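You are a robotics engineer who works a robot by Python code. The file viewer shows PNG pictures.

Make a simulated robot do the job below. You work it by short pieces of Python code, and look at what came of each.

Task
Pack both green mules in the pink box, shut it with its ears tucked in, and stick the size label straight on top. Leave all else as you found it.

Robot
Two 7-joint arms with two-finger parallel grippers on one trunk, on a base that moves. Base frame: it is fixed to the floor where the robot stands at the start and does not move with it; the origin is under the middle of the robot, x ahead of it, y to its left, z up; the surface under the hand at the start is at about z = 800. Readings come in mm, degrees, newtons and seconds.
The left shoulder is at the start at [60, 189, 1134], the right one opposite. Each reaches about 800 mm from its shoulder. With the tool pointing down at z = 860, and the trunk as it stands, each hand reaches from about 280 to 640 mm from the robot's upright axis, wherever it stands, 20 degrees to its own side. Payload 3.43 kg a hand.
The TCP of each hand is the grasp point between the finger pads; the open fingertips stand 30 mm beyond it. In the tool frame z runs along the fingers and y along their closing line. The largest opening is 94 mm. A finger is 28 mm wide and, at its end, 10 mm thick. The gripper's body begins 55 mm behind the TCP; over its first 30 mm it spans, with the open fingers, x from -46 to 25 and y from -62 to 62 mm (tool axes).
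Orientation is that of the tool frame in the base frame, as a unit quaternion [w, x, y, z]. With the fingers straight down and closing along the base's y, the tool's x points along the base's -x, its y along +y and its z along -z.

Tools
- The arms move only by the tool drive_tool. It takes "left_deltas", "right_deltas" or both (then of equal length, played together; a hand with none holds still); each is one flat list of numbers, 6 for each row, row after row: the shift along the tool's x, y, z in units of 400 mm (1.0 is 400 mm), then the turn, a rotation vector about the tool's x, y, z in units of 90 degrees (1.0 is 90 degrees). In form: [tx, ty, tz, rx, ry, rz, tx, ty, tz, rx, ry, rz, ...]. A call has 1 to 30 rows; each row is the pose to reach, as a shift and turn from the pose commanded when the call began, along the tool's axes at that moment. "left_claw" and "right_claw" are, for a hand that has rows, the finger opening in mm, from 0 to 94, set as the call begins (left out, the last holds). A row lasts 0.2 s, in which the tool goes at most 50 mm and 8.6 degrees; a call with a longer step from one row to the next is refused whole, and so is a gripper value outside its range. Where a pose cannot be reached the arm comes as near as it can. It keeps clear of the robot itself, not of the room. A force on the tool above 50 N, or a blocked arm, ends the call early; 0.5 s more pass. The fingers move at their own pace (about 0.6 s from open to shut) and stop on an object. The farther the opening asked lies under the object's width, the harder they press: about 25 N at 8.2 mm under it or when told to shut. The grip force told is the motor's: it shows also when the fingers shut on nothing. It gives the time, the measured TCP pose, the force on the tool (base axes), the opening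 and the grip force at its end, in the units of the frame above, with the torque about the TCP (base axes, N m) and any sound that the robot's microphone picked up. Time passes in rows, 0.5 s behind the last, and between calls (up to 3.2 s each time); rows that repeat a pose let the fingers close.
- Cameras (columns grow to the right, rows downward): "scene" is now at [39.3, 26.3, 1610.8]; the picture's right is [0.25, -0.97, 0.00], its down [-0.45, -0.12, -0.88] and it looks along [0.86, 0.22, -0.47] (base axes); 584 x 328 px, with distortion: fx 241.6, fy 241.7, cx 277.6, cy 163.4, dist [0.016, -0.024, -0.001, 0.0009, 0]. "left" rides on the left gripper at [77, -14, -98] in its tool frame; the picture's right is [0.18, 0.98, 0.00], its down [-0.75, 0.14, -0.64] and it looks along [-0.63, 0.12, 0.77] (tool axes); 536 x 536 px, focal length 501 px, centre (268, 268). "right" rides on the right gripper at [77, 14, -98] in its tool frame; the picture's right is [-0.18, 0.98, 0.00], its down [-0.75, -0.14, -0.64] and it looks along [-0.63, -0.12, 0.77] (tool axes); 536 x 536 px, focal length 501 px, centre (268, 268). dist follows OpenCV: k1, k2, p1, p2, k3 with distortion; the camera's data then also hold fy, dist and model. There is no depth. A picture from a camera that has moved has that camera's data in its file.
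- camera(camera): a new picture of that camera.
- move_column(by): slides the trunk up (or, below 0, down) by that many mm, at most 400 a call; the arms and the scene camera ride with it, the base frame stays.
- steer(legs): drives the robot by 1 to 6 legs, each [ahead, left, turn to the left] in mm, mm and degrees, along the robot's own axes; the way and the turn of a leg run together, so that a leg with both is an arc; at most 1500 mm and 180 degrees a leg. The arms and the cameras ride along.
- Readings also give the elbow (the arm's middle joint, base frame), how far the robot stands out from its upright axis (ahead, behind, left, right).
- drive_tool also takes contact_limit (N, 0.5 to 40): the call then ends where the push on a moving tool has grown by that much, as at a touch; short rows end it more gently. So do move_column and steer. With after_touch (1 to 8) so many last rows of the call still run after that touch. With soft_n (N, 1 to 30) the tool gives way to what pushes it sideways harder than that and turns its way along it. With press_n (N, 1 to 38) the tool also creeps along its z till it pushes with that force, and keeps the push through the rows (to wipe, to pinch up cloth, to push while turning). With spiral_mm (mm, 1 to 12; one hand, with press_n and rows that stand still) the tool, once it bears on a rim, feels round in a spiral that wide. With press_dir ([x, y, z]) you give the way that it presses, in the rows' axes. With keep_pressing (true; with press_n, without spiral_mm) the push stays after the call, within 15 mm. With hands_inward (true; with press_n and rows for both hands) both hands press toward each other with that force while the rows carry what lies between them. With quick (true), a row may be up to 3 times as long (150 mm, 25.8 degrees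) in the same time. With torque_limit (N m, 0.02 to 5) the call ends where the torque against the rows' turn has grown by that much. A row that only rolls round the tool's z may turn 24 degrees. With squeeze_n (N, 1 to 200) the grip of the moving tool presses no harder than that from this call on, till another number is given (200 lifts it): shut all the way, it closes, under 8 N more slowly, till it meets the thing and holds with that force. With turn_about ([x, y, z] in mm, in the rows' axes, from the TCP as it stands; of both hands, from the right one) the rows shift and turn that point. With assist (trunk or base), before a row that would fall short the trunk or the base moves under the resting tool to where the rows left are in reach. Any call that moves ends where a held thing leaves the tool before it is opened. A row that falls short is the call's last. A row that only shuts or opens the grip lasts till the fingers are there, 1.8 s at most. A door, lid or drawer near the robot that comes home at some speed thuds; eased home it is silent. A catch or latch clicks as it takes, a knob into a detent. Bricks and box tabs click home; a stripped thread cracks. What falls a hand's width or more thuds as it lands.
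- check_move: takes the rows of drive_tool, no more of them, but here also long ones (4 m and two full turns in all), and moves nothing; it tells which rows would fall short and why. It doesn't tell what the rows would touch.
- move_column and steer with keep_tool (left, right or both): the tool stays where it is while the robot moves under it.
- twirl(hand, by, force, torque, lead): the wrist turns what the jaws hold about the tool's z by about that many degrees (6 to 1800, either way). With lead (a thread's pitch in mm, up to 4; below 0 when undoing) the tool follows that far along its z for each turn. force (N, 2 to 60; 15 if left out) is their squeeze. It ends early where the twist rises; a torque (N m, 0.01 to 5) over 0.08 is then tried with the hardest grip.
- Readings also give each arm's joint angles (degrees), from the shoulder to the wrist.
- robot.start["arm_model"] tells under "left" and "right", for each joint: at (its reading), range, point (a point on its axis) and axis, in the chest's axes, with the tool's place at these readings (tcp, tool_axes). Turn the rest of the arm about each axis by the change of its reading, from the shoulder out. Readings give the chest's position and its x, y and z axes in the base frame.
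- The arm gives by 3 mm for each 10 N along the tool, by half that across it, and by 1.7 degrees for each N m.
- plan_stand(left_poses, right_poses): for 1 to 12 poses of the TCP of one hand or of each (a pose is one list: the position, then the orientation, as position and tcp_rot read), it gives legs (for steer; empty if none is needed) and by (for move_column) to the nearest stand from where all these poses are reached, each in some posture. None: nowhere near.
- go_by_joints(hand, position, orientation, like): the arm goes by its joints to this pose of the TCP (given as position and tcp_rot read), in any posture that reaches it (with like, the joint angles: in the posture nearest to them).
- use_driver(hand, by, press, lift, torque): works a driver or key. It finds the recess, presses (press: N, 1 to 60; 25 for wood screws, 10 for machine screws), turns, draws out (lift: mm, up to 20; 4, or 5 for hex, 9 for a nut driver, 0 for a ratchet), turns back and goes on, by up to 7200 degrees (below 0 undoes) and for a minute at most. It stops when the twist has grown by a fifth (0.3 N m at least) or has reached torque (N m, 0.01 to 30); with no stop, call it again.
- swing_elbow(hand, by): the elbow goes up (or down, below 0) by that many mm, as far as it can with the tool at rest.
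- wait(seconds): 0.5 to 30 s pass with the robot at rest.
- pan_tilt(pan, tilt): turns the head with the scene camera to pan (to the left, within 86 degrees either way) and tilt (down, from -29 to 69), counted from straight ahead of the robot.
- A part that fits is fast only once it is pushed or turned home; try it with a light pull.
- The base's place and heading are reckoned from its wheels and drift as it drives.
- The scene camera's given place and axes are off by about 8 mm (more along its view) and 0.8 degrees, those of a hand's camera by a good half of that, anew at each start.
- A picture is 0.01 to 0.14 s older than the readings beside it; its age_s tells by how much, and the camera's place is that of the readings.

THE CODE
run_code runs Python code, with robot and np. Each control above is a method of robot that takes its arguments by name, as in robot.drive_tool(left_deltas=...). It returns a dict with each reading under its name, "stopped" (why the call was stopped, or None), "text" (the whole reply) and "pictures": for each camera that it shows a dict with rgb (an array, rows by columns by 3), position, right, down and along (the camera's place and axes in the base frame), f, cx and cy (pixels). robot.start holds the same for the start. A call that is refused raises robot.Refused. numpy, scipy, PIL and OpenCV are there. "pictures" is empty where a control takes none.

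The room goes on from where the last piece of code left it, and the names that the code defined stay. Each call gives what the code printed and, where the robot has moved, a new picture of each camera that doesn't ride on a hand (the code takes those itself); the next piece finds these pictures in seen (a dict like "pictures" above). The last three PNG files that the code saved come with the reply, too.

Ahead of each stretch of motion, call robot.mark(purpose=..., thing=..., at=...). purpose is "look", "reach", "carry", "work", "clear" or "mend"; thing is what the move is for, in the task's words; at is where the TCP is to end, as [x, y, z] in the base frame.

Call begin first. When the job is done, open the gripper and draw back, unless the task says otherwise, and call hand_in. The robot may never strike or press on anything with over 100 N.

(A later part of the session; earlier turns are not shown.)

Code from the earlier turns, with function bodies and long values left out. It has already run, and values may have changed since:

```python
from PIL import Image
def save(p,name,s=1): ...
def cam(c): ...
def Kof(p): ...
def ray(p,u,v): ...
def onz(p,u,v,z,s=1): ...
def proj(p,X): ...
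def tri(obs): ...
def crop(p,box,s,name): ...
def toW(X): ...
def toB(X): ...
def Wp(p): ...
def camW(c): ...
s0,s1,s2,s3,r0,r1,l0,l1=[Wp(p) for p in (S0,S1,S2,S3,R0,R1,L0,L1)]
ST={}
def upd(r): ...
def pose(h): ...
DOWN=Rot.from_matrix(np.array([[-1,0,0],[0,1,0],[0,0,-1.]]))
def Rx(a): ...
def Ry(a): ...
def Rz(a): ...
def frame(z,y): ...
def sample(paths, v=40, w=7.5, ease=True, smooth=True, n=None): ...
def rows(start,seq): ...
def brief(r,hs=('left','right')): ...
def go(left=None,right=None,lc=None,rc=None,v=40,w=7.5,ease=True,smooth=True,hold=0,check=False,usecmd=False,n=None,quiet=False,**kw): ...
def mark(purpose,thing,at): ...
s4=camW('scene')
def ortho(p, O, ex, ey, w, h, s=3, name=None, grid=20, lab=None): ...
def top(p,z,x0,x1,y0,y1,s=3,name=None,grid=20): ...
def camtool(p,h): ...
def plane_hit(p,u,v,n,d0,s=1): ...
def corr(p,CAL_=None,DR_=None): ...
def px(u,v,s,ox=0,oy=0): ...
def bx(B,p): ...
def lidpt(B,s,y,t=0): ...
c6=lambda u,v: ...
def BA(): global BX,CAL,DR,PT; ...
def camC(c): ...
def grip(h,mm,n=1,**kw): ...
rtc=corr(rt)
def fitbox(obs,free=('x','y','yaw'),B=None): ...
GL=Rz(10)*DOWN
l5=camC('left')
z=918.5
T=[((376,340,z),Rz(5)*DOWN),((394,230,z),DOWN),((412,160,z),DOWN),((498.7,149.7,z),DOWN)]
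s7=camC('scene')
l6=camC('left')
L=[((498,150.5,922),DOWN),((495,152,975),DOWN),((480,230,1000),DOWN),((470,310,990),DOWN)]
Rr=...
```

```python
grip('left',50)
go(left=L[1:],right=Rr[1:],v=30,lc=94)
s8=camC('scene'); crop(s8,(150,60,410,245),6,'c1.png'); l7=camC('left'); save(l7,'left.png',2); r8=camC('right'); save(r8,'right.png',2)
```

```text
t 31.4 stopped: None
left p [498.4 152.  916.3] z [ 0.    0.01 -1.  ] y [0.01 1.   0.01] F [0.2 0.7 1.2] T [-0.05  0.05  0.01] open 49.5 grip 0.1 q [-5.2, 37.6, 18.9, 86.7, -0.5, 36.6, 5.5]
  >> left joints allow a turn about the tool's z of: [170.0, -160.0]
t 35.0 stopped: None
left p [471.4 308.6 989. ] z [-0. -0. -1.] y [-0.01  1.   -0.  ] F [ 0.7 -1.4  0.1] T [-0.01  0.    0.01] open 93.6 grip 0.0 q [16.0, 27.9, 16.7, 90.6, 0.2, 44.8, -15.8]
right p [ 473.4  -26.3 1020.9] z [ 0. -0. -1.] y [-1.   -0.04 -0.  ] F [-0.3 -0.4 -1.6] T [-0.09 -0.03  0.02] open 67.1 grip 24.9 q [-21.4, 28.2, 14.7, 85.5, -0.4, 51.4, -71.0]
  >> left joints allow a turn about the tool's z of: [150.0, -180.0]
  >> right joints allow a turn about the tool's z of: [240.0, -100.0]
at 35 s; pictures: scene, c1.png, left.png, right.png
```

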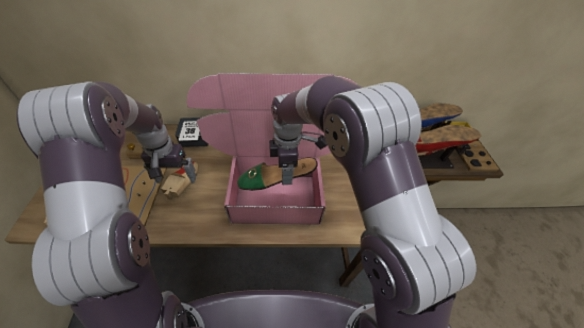

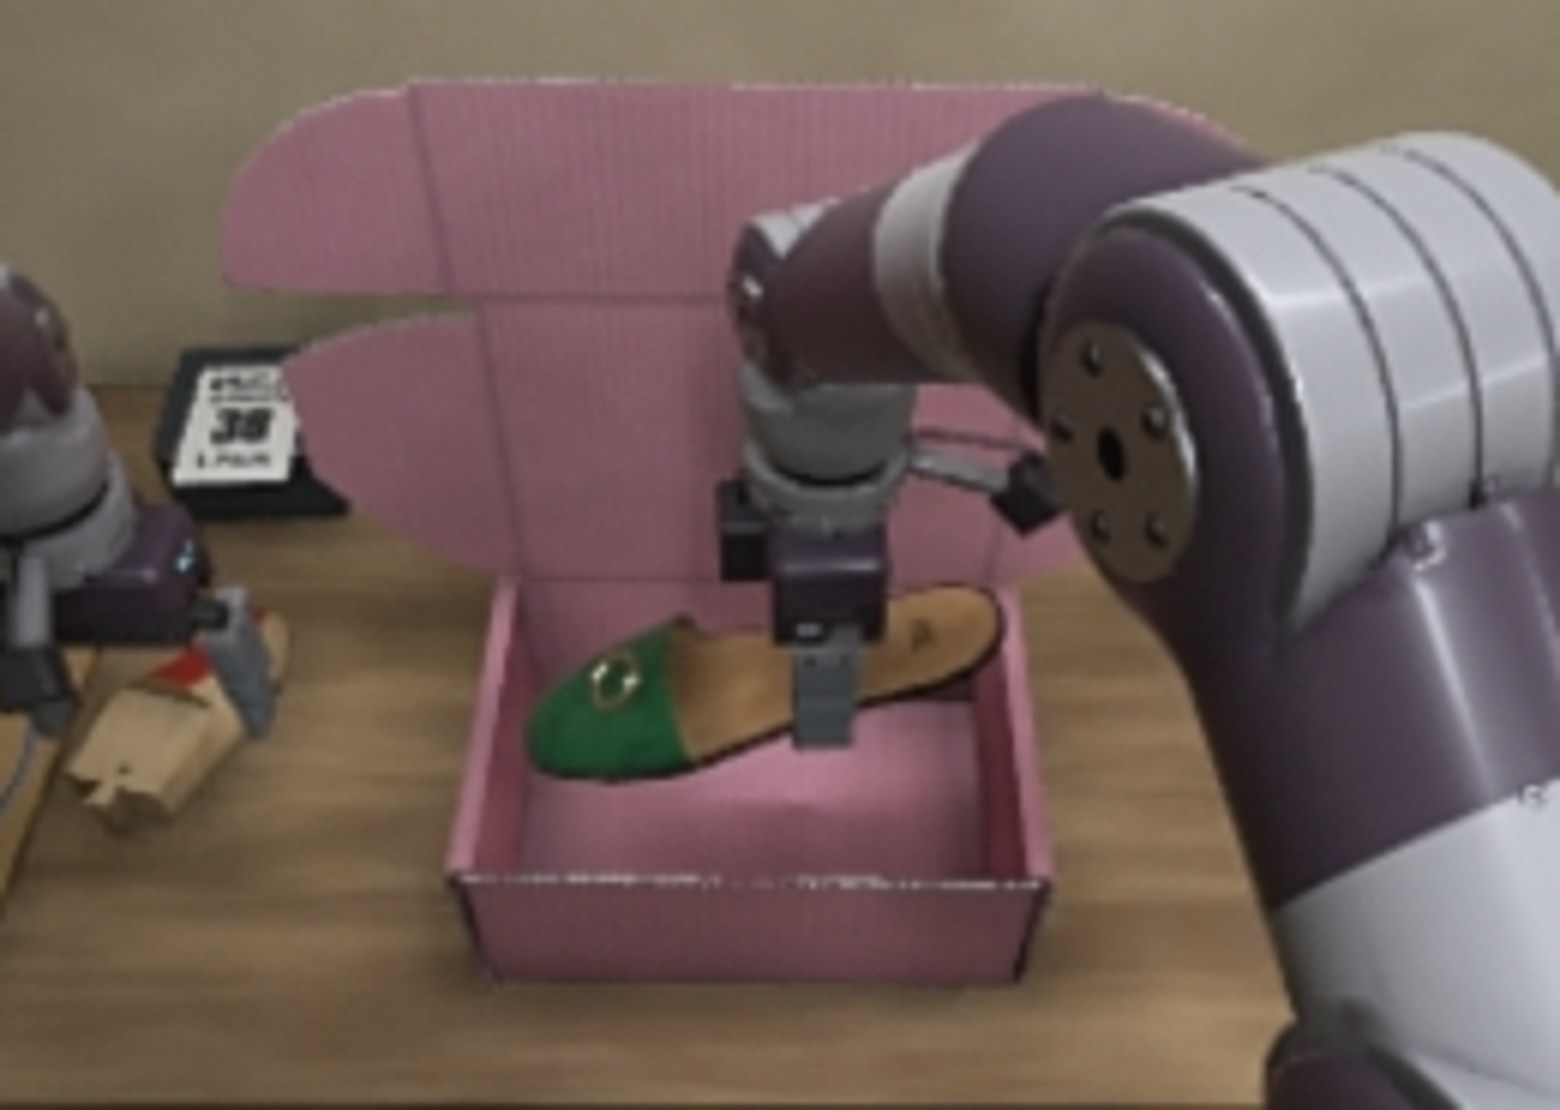

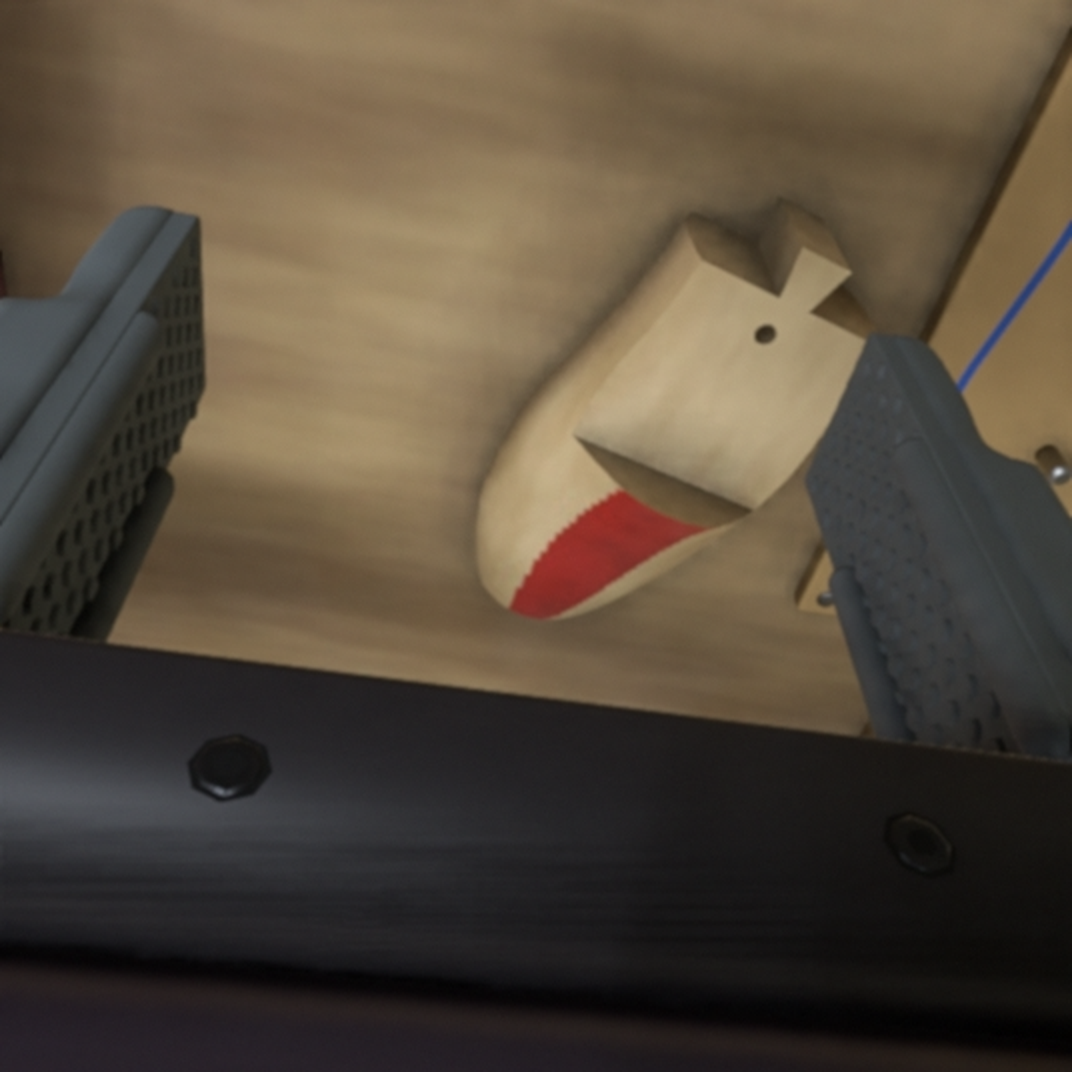

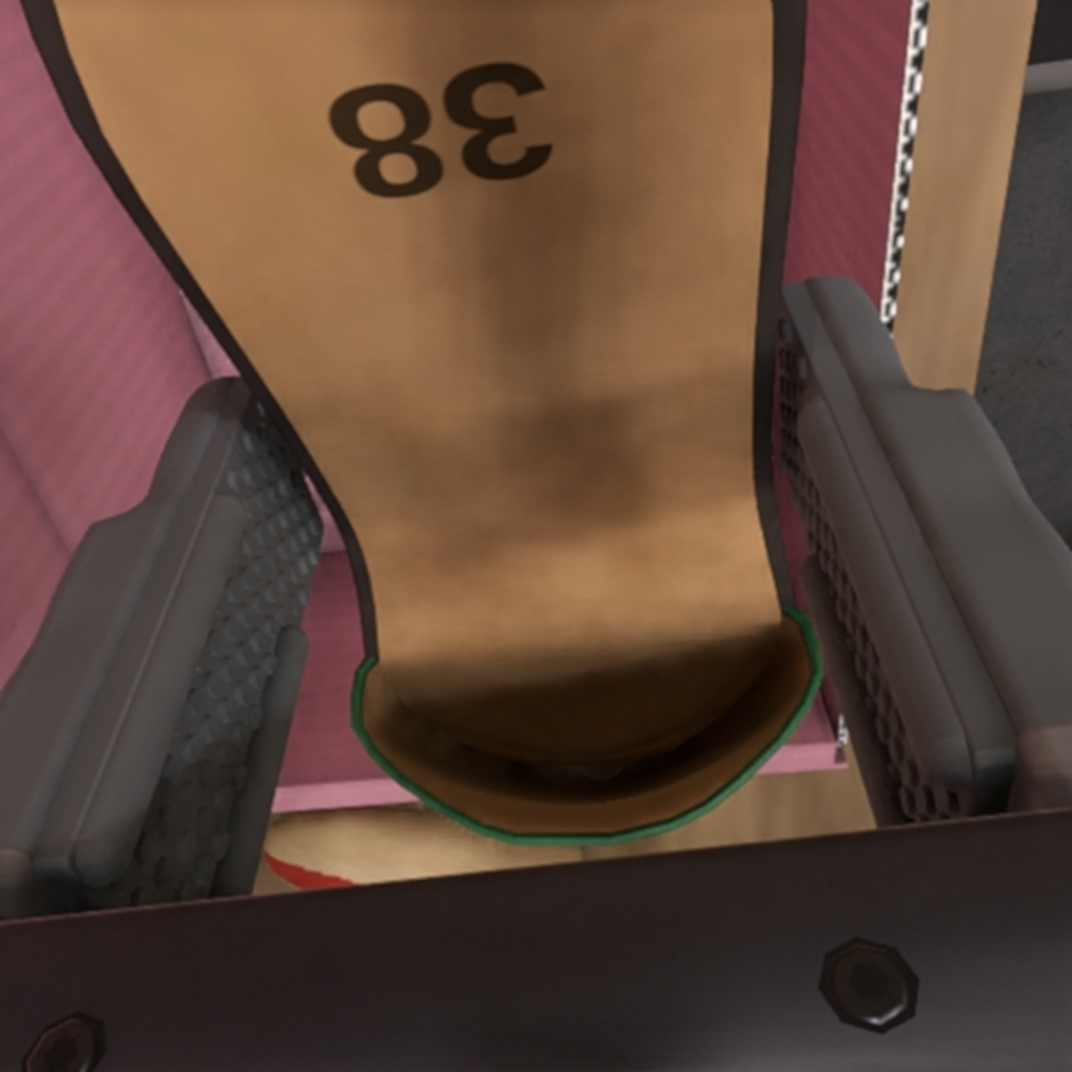

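```python
c8=lambda u,v:px(u,v,6,150,60)
obs=[(lambda B:bx(B,[0,B['W'],B['H']]),s8,c8(443,876)),(lambda B:bx(B,[0,-B['W'],B['H']]),s8,c8(1058,880)),(lambda B:bx(B,[0,B['W'],0]),s8,c8(484,982)),(lambda B:bx(B,[0,-B['W'],0]),s8,c8(1026,984)),
(lambda B:bx(B,[0,B['W'],B['H']]),r8,px(848,763,2)),(lambda B:lidpt(B,B['LL'],B['FW'],B['FH']),s8,c8(408,82)),(lambda B:lidpt(B,B['LL'],-B['FW'],B['FH']),s8,c8(1103,88))]
B2=fitbox(obs,('x','y','yaw','lid'))
print('front wall top',[onz(r8,u,v,915,2) for u,v in [(920,0),(887,320)]],'left wall outer',[onz(r8,u,v,915,2) for u,v in [(275,812),(760,772)]])
print('table edge',[onz(r8,u,v,800.6,2) for u,v in [(1035,0),(975,395)]])
print('38 in tool',plane_hit(rtc,443,130,(0,1,0),-1,2),tri([(r8,443,130,2),(s8,(922+150*6),(635+60*6),6)]))
print('hole new',tri([(l7,765,334,2),(s8,124+900,769+360,6)]),onz(l7,765,334,834.4,2))
a=top(l7,834,480,680,240,440,4,None,20); b=top(corr(s4),834,480,680,180,380,4,None,20)
Image.fromarray(np.hstack([np.array(a),np.array(b)])).save('o1.png')
print('old ridge',[onz(corr(l1),u,v,834,2) for u,v in [(280,580),(192,651)]],'old dovetail',[onz(corr(r0),u,v,834.4,2) for u,v in [(874,530),(822,505),(811,533),(829,577)]])
print('new ridge',[onz(l7,u,v,834,2) for u,v in [(576,435),(752,511)]],'new dovetail',[onz(l7,u,v,834.4,2) for u,v in [(765,334),(803,247),(851,272),(697,258),(868,336)]])
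```

```text
{'x': 401.2, 'y': 7.1, 'yaw': -0.6, 'lid': 91.6} res [ 1.4  0.1 -0.8  0.4  0.3 -0.5 -0.6  0.1  0.  -0.   0.3  0.3 -0.6 -0.1]
front wall top [array([402.24, -51.35, 915.  ]), array([402.92,   9.31, 915.  ])] left wall outer [array([582.01, 158.35, 915.  ]), array([428.99, 159.3 , 915.  ])]
table edge [array([335.21, -18.57, 800.6 ]), array([334.28, 108.33, 800.6 ])]
38 in tool [42.52 -1.   19.66] (array([ 472.6,  -74.2, 1022.7]), [0.5, 0.5])
hole new (array([516.6, 381.2, 841.6]), [0.4, 0.4]) [519.7  383.94 834.4 ]
old ridge [array([554.96, 295.99, 834.  ]), array([604.67, 259.05, 834.  ])] old dovetail [array([547.96, 230.34, 834.4 ]), array([525.  , 214.76, 834.4 ]), array([537.43, 206.29, 834.4 ]), array([565.25, 205.87, 834.4 ])]
new ridge [array([563.57, 339.21, 834.  ]), array([581.12, 401.14, 834.  ])] new dovetail [array([519.7 , 383.94, 834.4 ]), array([493.3 , 385.25, 834.4 ]), array([497.49, 400.45, 834.4 ]), array([501.7 , 358.61, 834.4 ]), array([514.66, 412.57, 834.4 ])]
at 35 s; pictures: o1.png
```

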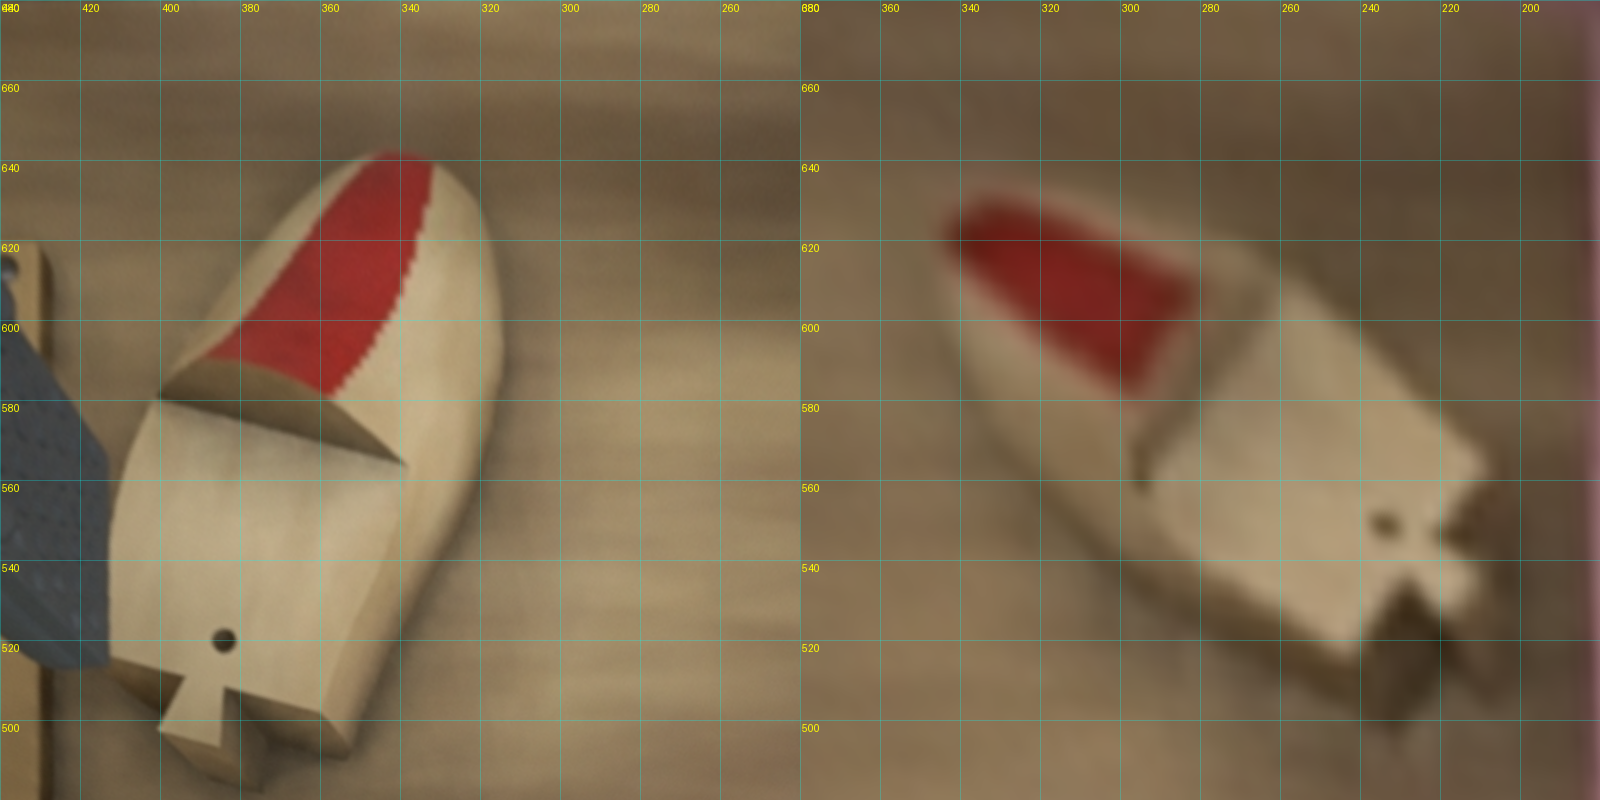

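```python
mark('carry','left green mule',(457,-25,838))
Y=Rz(92)*DOWN
go(right=[((468,-16,965),Ry(3)*Y),((459,-13,905),Ry(6)*Y)],v=25)
r9=camC('right'); 
go(right=[((457.5,-21,870),Ry(6)*Y),((457,-25,838),Ry(6)*Y)],v=10,contact_limit=5)
r10=camC('right'); Image.fromarray(np.hstack([r9['rgb'],r10['rgb']])).resize((1608,804)).save('c2.png')
s9=camC('scene'); crop(s9,(190,100,370,240),8,'c1.png')
```

```text
t 36.9 stopped: None
right p [461.1 -13.5 903.1] z [-0.11 -0.   -0.99] y [-0.99 -0.04  0.11] F [-0.1 -0.8 -1.3] T [-0.11 -0.04  0.01] open 67.1 grip 25.3 q [-22.3, 41.6, 19.6, 80.7, 3.1, 43.8, -72.2]
  >> right joints allow a turn about the tool's z of: [240.0, -100.0]
t 40.8 stopped: stopped in row 9 (right hand): the force on the tool changed by as much as was asked; the commanded pose now lies on the row's line, as far along as the tool got
right p [456.3 -23.2 839.1] z [-0.1  -0.   -0.99] y [-0.99 -0.03  0.1 ] F [-1.1  0.2  3. ] T [ 0.11 -0.06  0.13] open 67.0 grip 25.0 q [-21.3, 48.2, 22.8, 78.5, 3.4, 35.9, -73.5]
  >> right joints allow a turn about the tool's z of: [240.0, -90.0]
  >> stopped in row 9 (right hand): the force on the tool changed by as much as was asked; the commanded pose now lies on the row's line, as far along as the tool got
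at 41 s; pictures: scene, c2.png, c1.png
```

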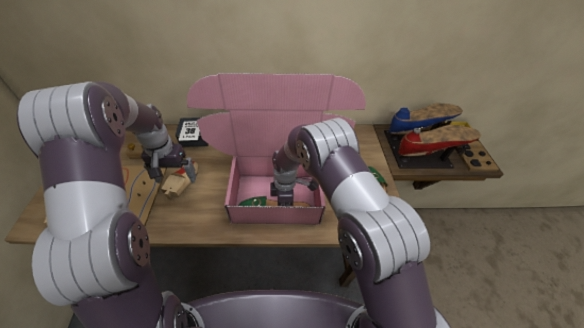

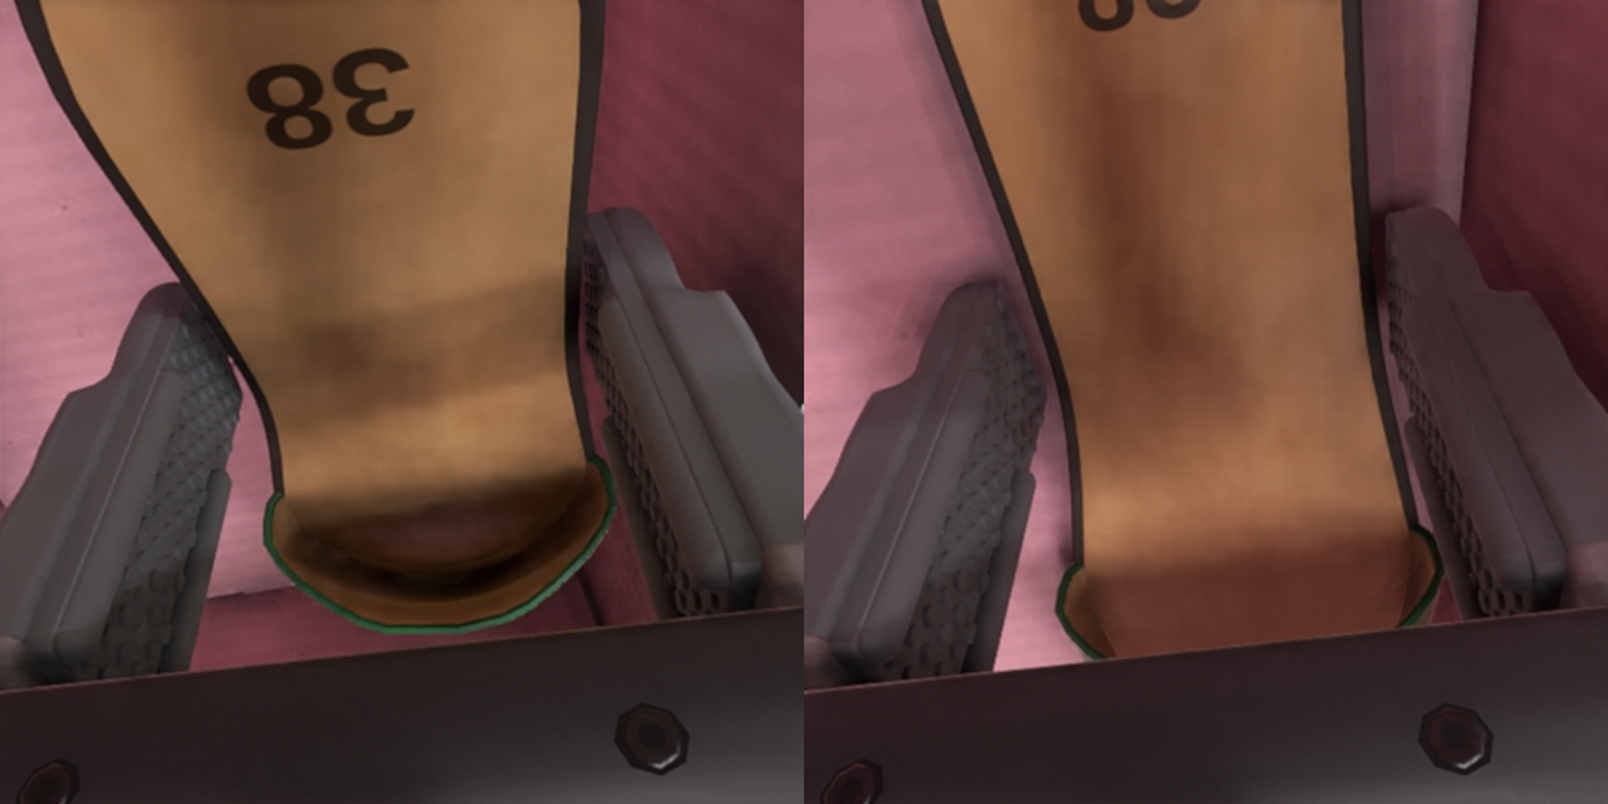

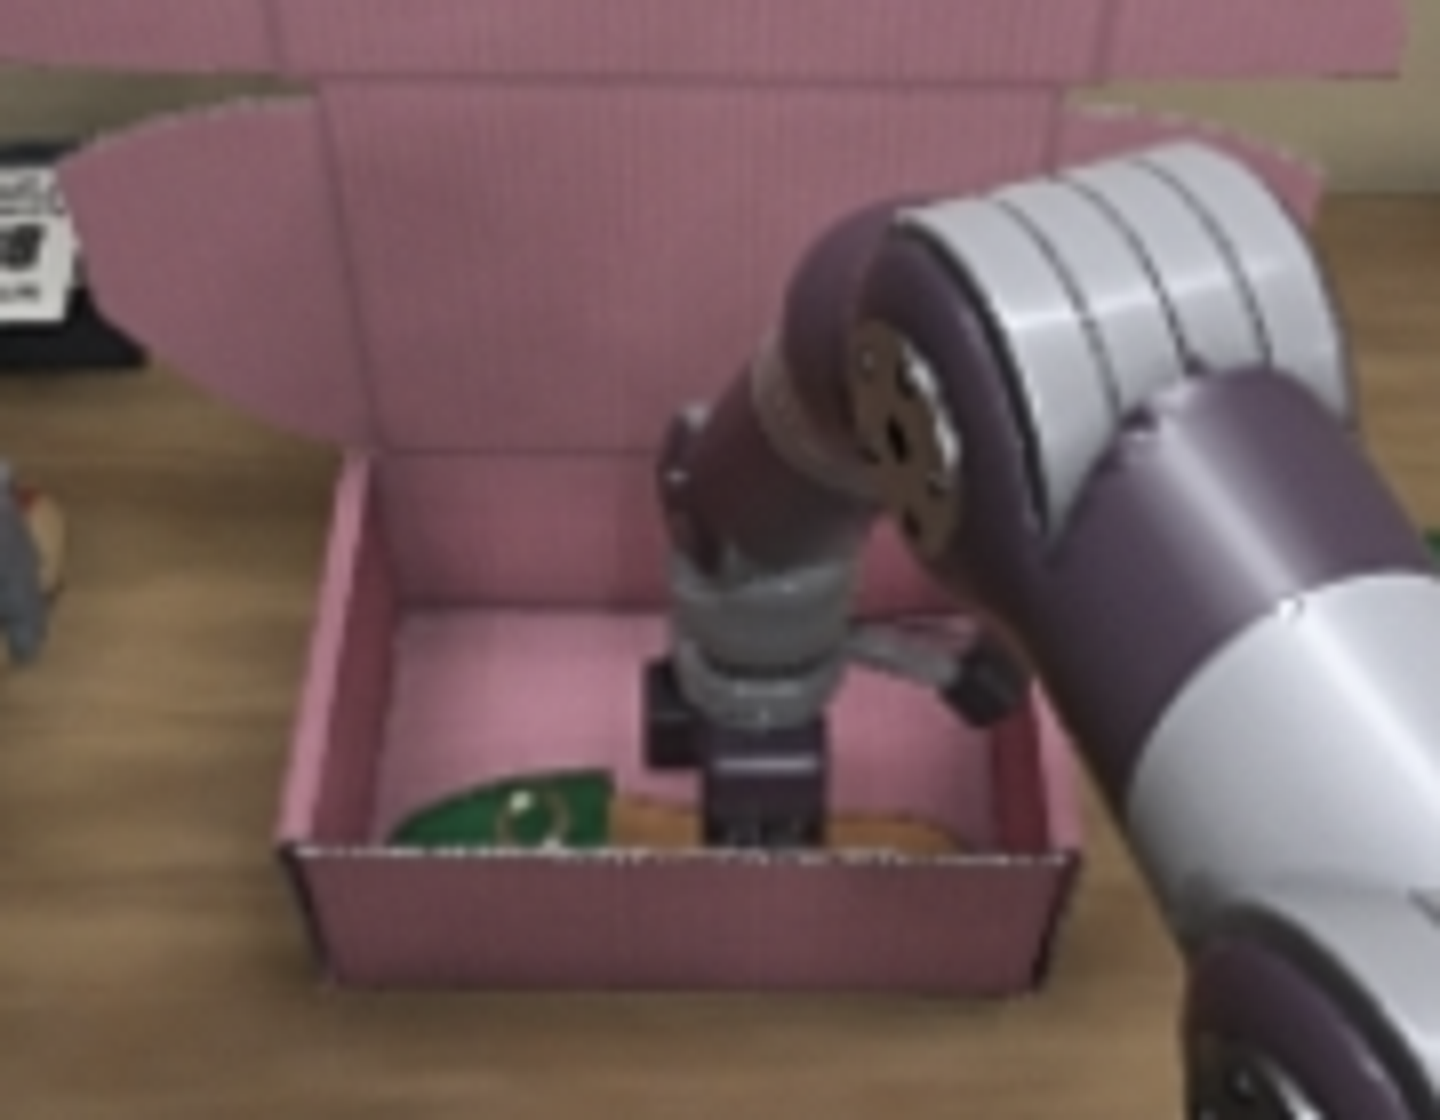

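```python
mark('clear','left green mule',(472,-30,975))
grip('right',75)
go(right=[((461,-23.5,880),Ry(6)*Y),((472,-32,975),Ry(2)*Y)],v=35,quiet=True)
r11=camC('right'); top(r11,808,390,610,-160,170,3,'o1.png',20)
G2=Rz(3)*DOWN
mark('reach','right green mule',(526,-365.5,831.5))
go(right=[((485,-200,985),Rz(50)*DOWN),((515,-345,930),Rz(10)*DOWN),((526,-365.5,868),G2)],rc=94)
r12=camC('right'); top(r12,808,450,640,-430,-300,5,'o2.png',10)
s10=camC('scene'); crop(s10,(190,100,420,240),6,'c1.png')
```

```text
t 41.5 stopped: None
right p [455.7 -24.5 838.1] z [-0.1  -0.   -0.99] y [-0.99 -0.03  0.1 ] F [-0.2 -0.1  1.2] T [-0.02 -0.01 -0.02] open 74.8 grip 0.4 q [-21.4, 48.2, 22.8, 78.5, 3.4, 35.8, -73.4]
  >> right joints allow a turn about the tool's z of: [240.0, -90.0]
t 47.4 stopped: None
right p [ 527.3 -368.1  866.5] z [-0.   -0.01 -1.  ] y [-0.06  1.   -0.01] F [-0.7  0.4  0.6] T [ 0.03 -0.01  0.01] open 94.1 grip 0.0 q [21.1, 53.8, 17.0, 66.0, -0.3, 42.9, -24.1]
  >> right joints allow a turn about the tool's z of: [190.0, -140.0]
at 47 s; pictures: scene, o1.png, o2.png, c1.png
```

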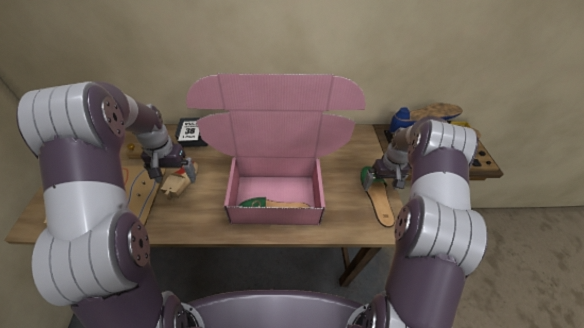

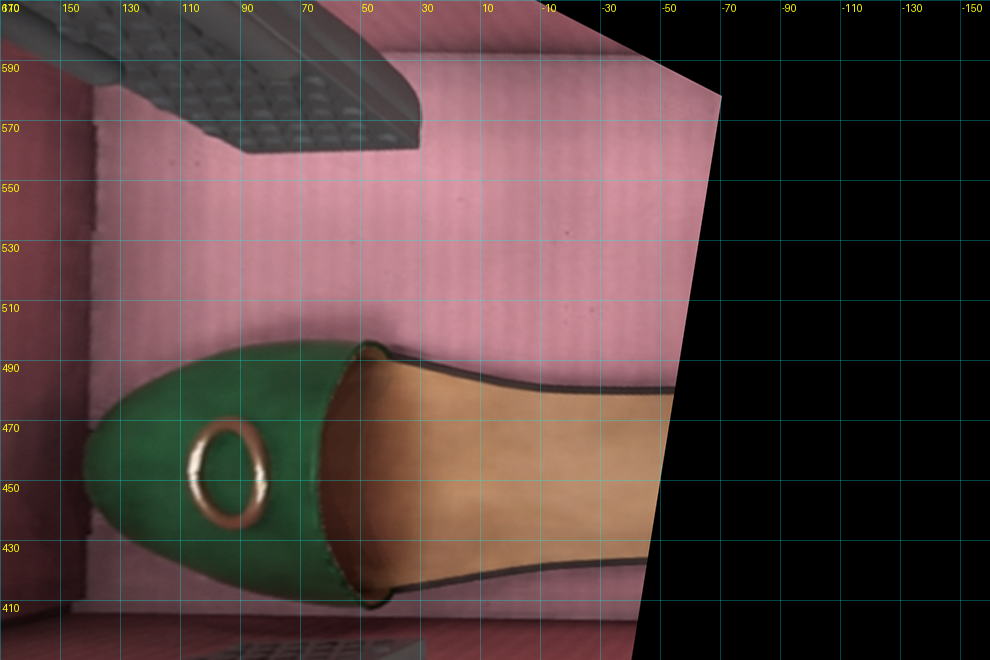

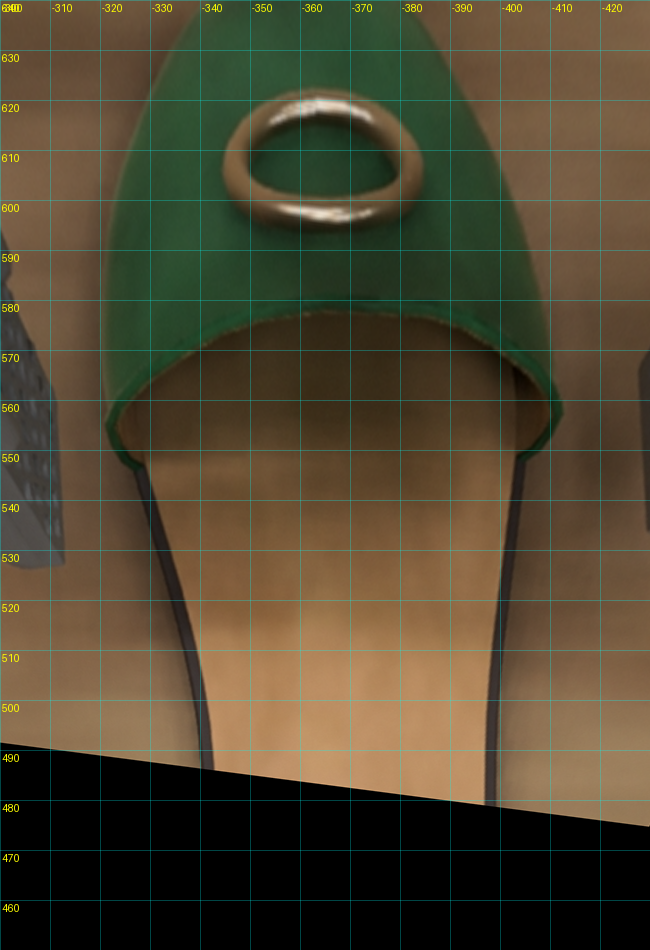

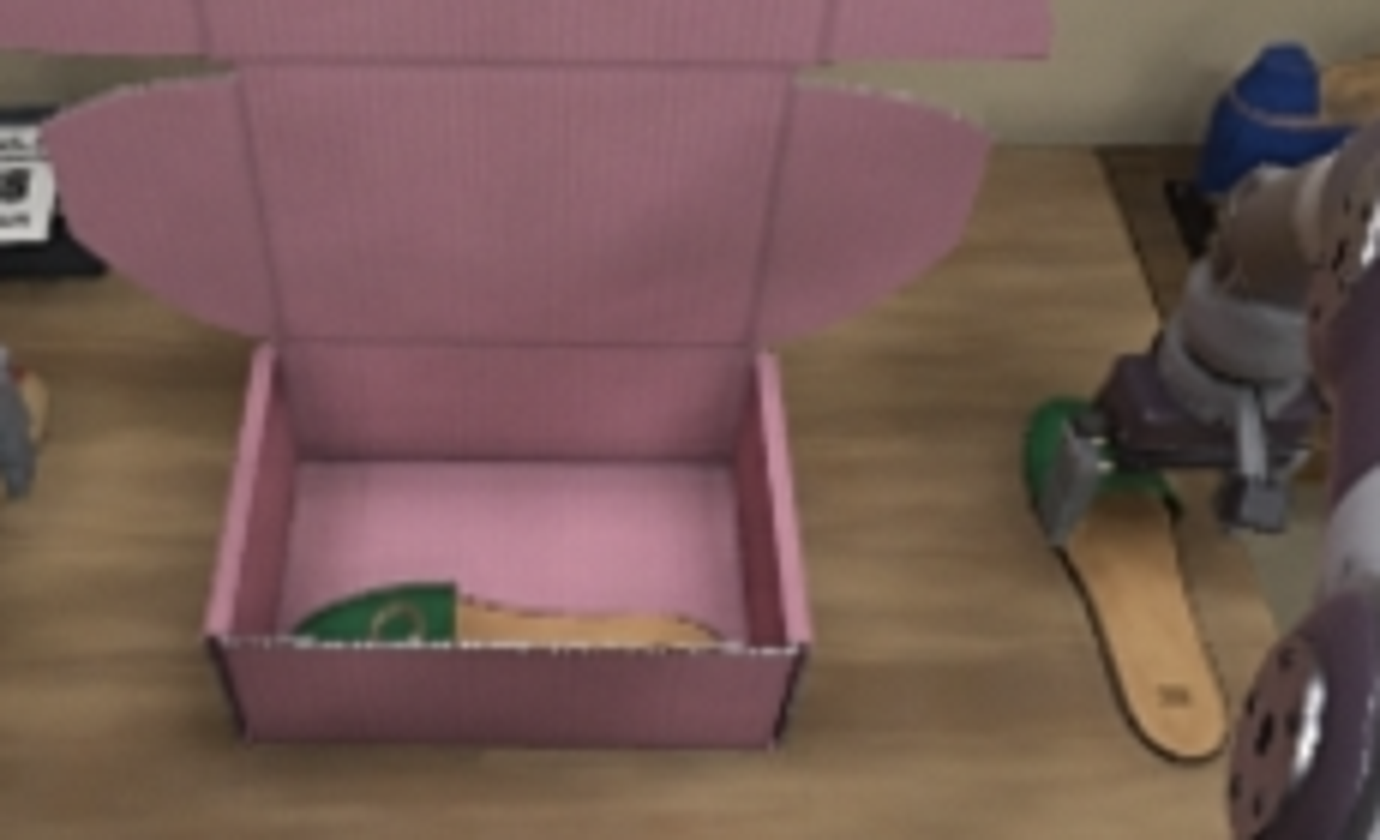

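```python
G2=Rz(1.5)*DOWN
go(right=[((528,-365.3,831.3),G2)],v=14,quiet=True)
grip('right',50)
mark('carry','right green mule',(541,13,838))
go(right=[((524,-364,885),G2),((490,-350,975),Rz(8)*DOWN)],v=30)
r13=camC('right'); save(r13,'right.png',2)
s11=camC('scene'); crop(s11,(210,100,440,240),6,'c1.png')
```

```text
t 49.7 stopped: None
right p [ 529.  -364.1  831.3] z [ 0. -0. -1.] y [-0.02  1.   -0.  ] F [-0.5 -0.4 -0.4] T [-0.06 -0.01  0.  ] open 79.0 grip 24.9 q [20.7, 58.2, 17.7, 63.6, -0.1, 40.3, -22.0]
  >> right joints allow a turn about the tool's z of: [190.0, -150.0]
t 51.6 stopped: None
right p [ 488.  -351.9  976.5] z [-0.01  0.   -1.  ] y [-0.14  0.99  0.  ] F [-0.2 -0.6 -1.4] T [-0.01 -0.01  0.01] open 79.0 grip 25.3 q [21.2, 33.7, 17.7, 80.2, 0.1, 48.7, -29.4]
  >> right joints allow a turn about the tool's z of: [200.0, -140.0]
at 52 s; pictures: scene, right.png, c1.png
```

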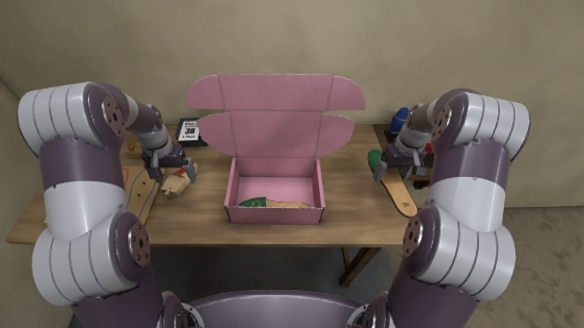

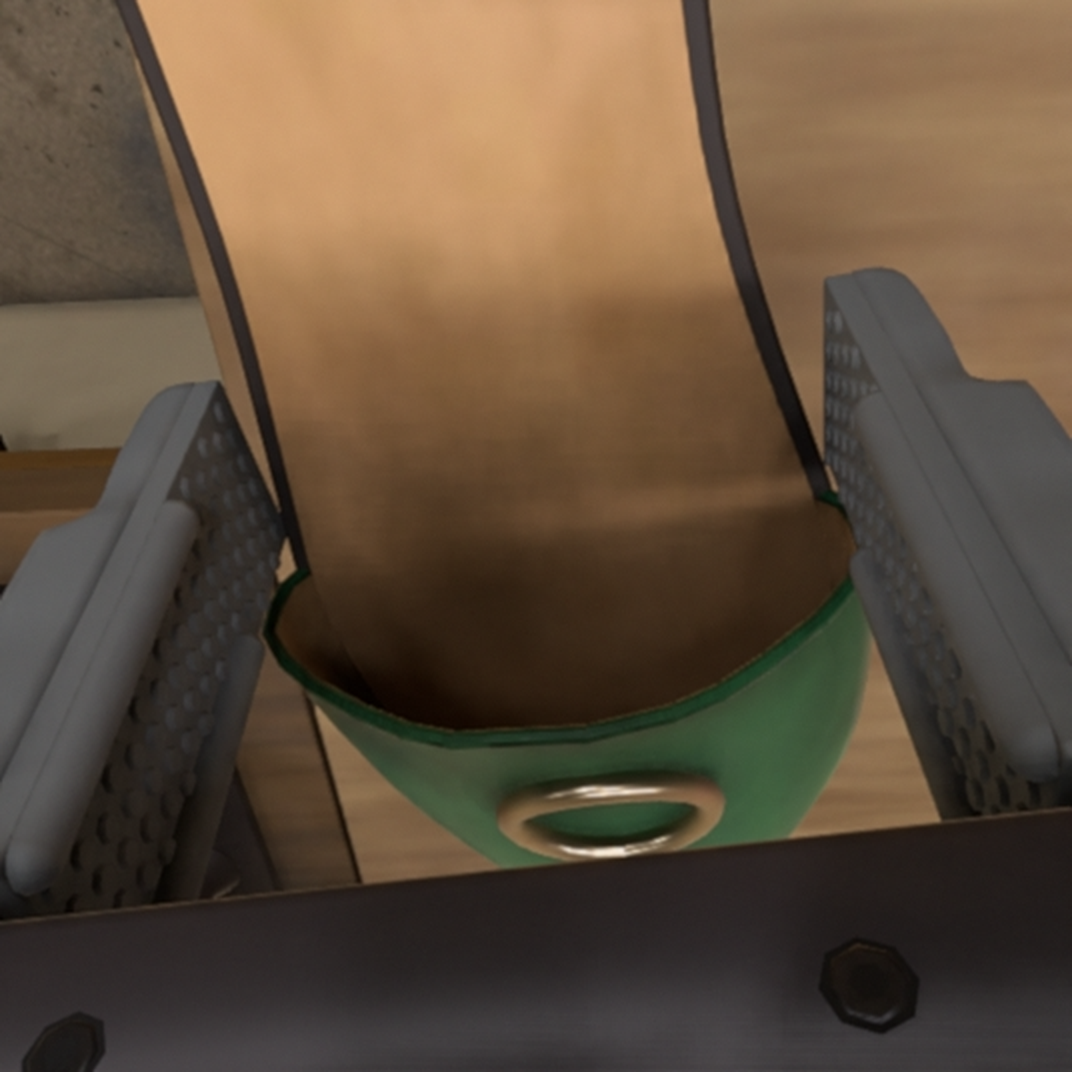

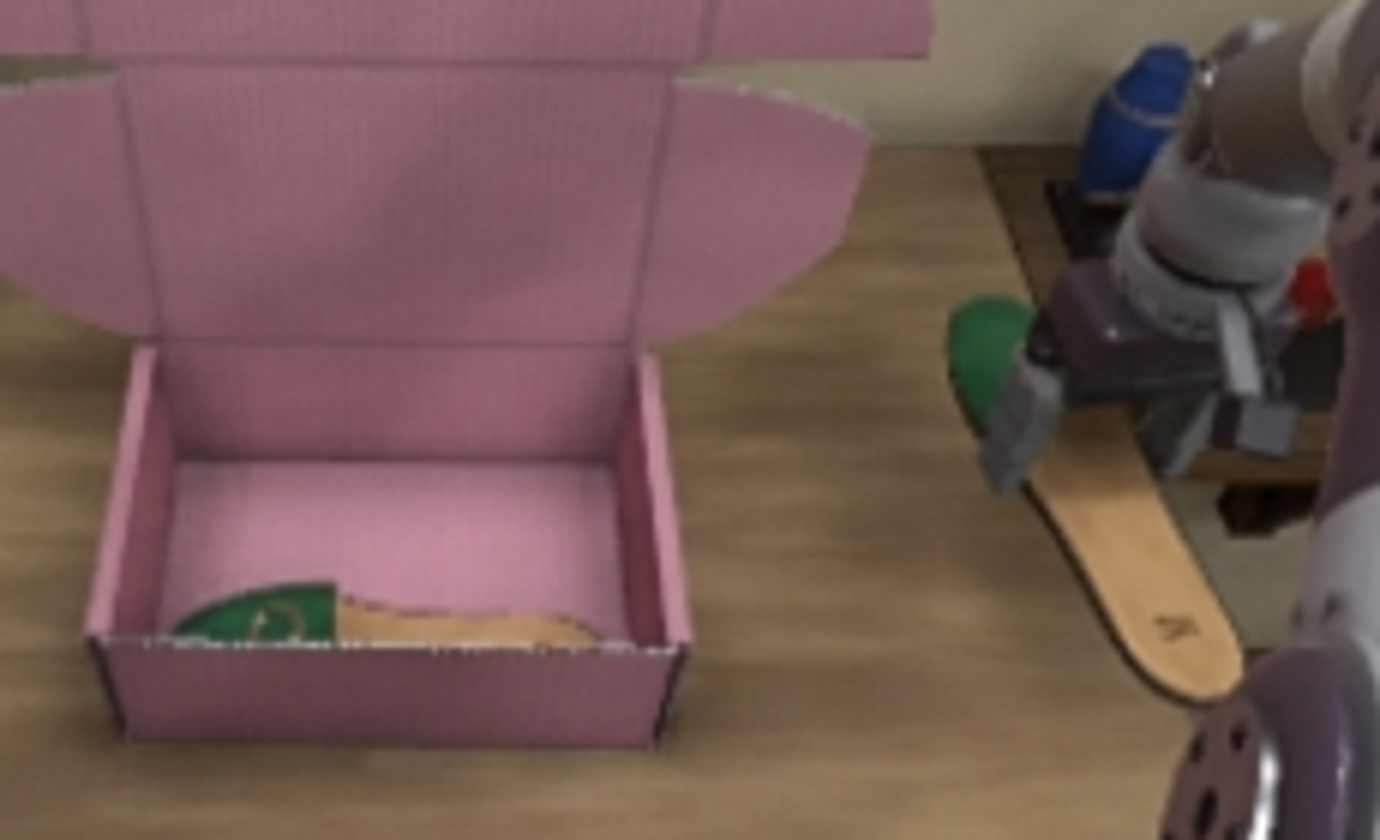

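```python
Y=Rz(89.3)*DOWN
T=[((478,-210,1000),Rz(48)*DOWN),((505,-20,1000),Ry(-4)*Rz(85)*DOWN),((520,20,965),Ry(-8)*Y),((532,21,890),Ry(-10)*Y)]
go(right=T+[((537.5,21,842),Ry(-10)*Y)],check=True)
go(right=T,v=35)
r14=camC('right'); save(r14,'right.png',2)
s12=camC('scene'); crop(s12,(190,100,370,240),8,'c1.png')
```

```text
17 rows; every row is in reach
t 56.1 stopped: None
right p [528.2  23.4 890.7] z [ 0.18  0.   -0.98] y [-0.98  0.01 -0.18] F [ 0.   0.1 -1.2] T [-0.02 -0.   -0.01] open 79.0 grip 25.0 q [-25.8, 45.9, 21.4, 71.4, -8.4, 32.3, -56.8]
  >> right joints allow a turn about the tool's z of: [230.0, -110.0]
at 56 s; pictures: scene, right.png, c1.png
```

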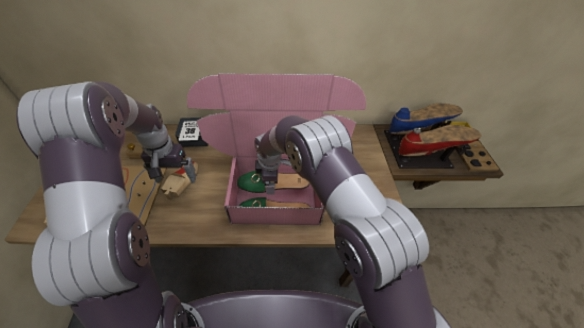

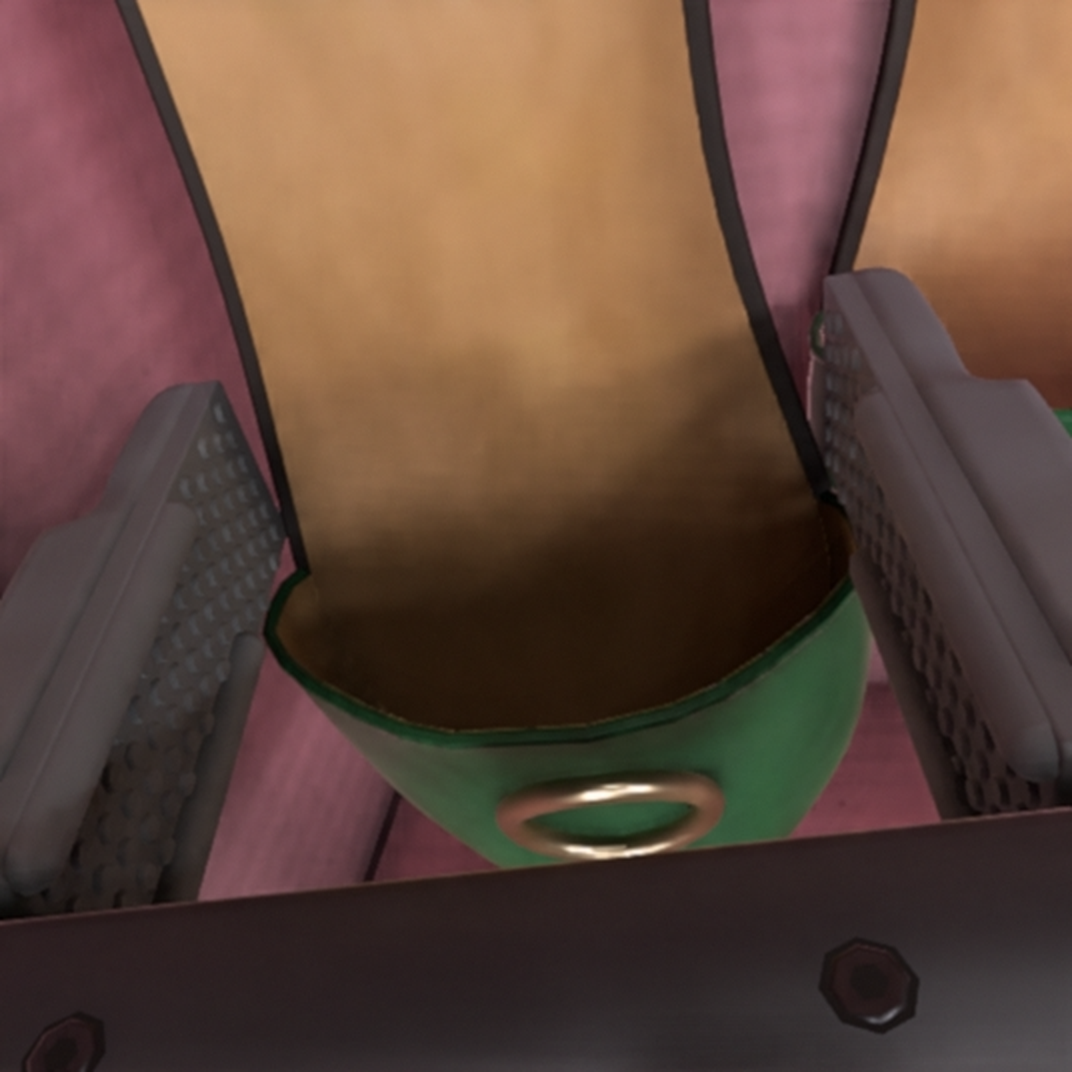

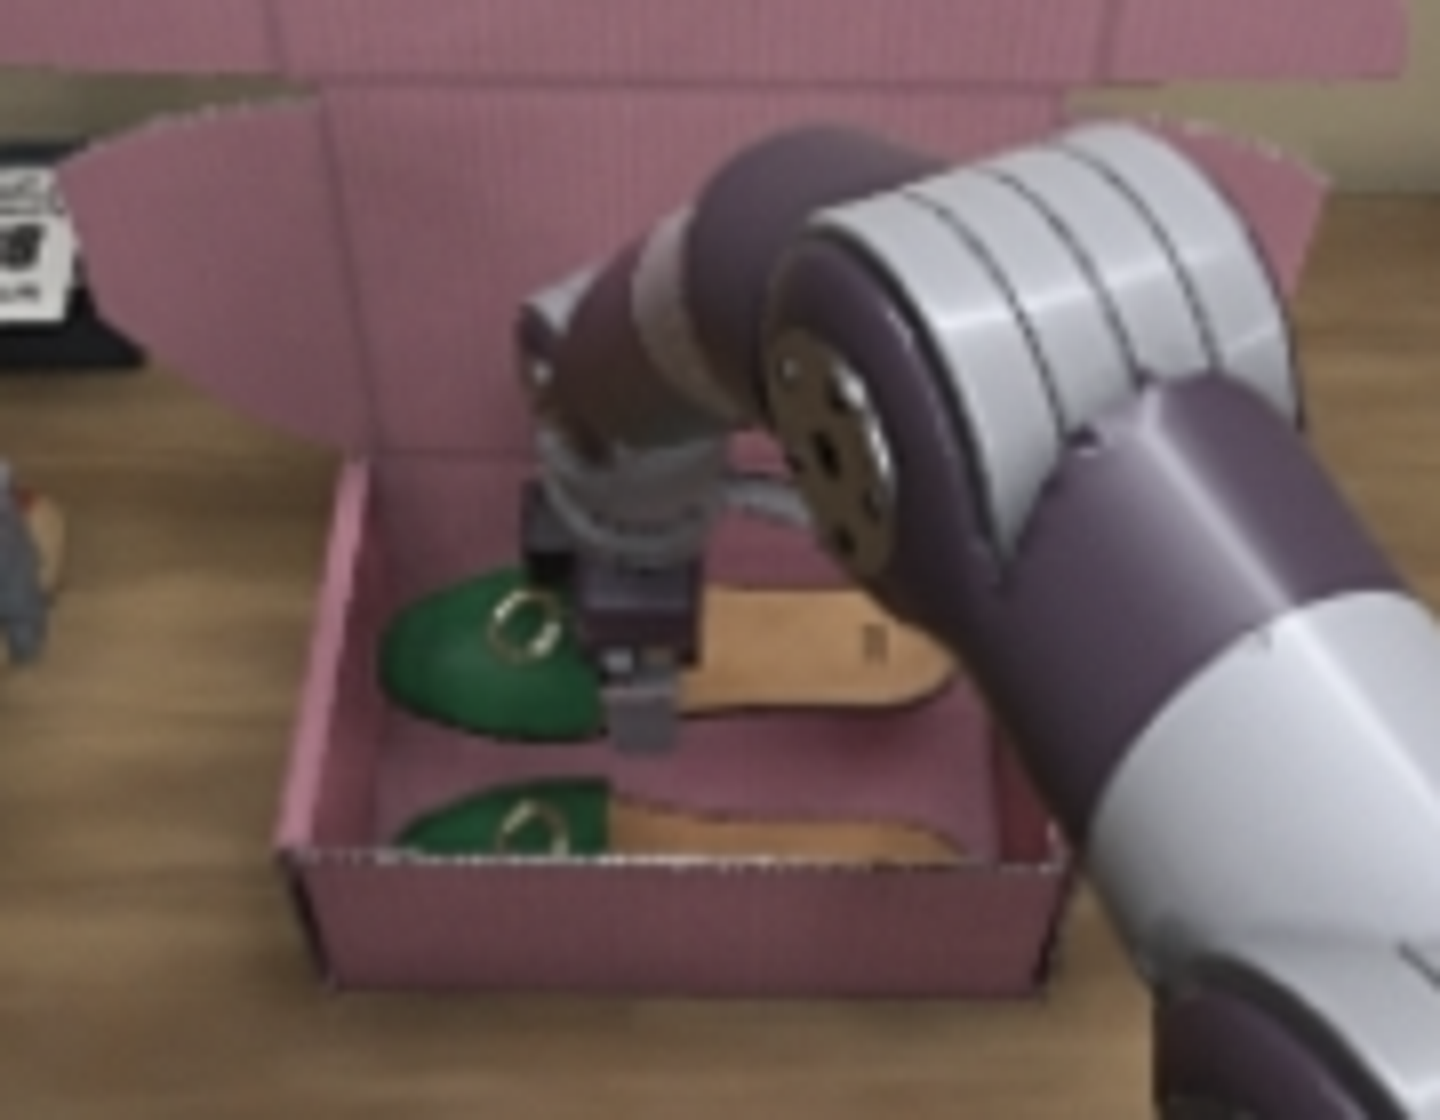

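```python
rr=robot.camera(camera='right'); print([k for k in rr.keys()]); print(rr['text'])
def refresh():
    rr=robot.camera(camera='scene')
    if 'left_position' in rr: upd(rr)
refresh(); print(pose('right')[0])
go(right=[((537,20.5,862),Ry(-10)*Y),((538,20.5,841),Ry(-10)*Y)],v=10,contact_limit=4)
```

```text
['stopped', 'text', 'taken', 'pictures']
taken
[528.21  23.45 890.7 ]
t 58.5 stopped: None
right p [541.5  18.3 844.1] z [ 0.18 -0.   -0.98] y [-0.98  0.01 -0.18] F [ 0.5 -1.1  1.7] T [0.05 0.1  0.04] open 79.0 grip 24.6 q [-24.7, 54.0, 21.2, 65.7, -8.4, 29.9, -57.8]
  >> right joints allow a turn about the tool's z of: [230.0, -110.0]
at 59 s; pictures: scene
```

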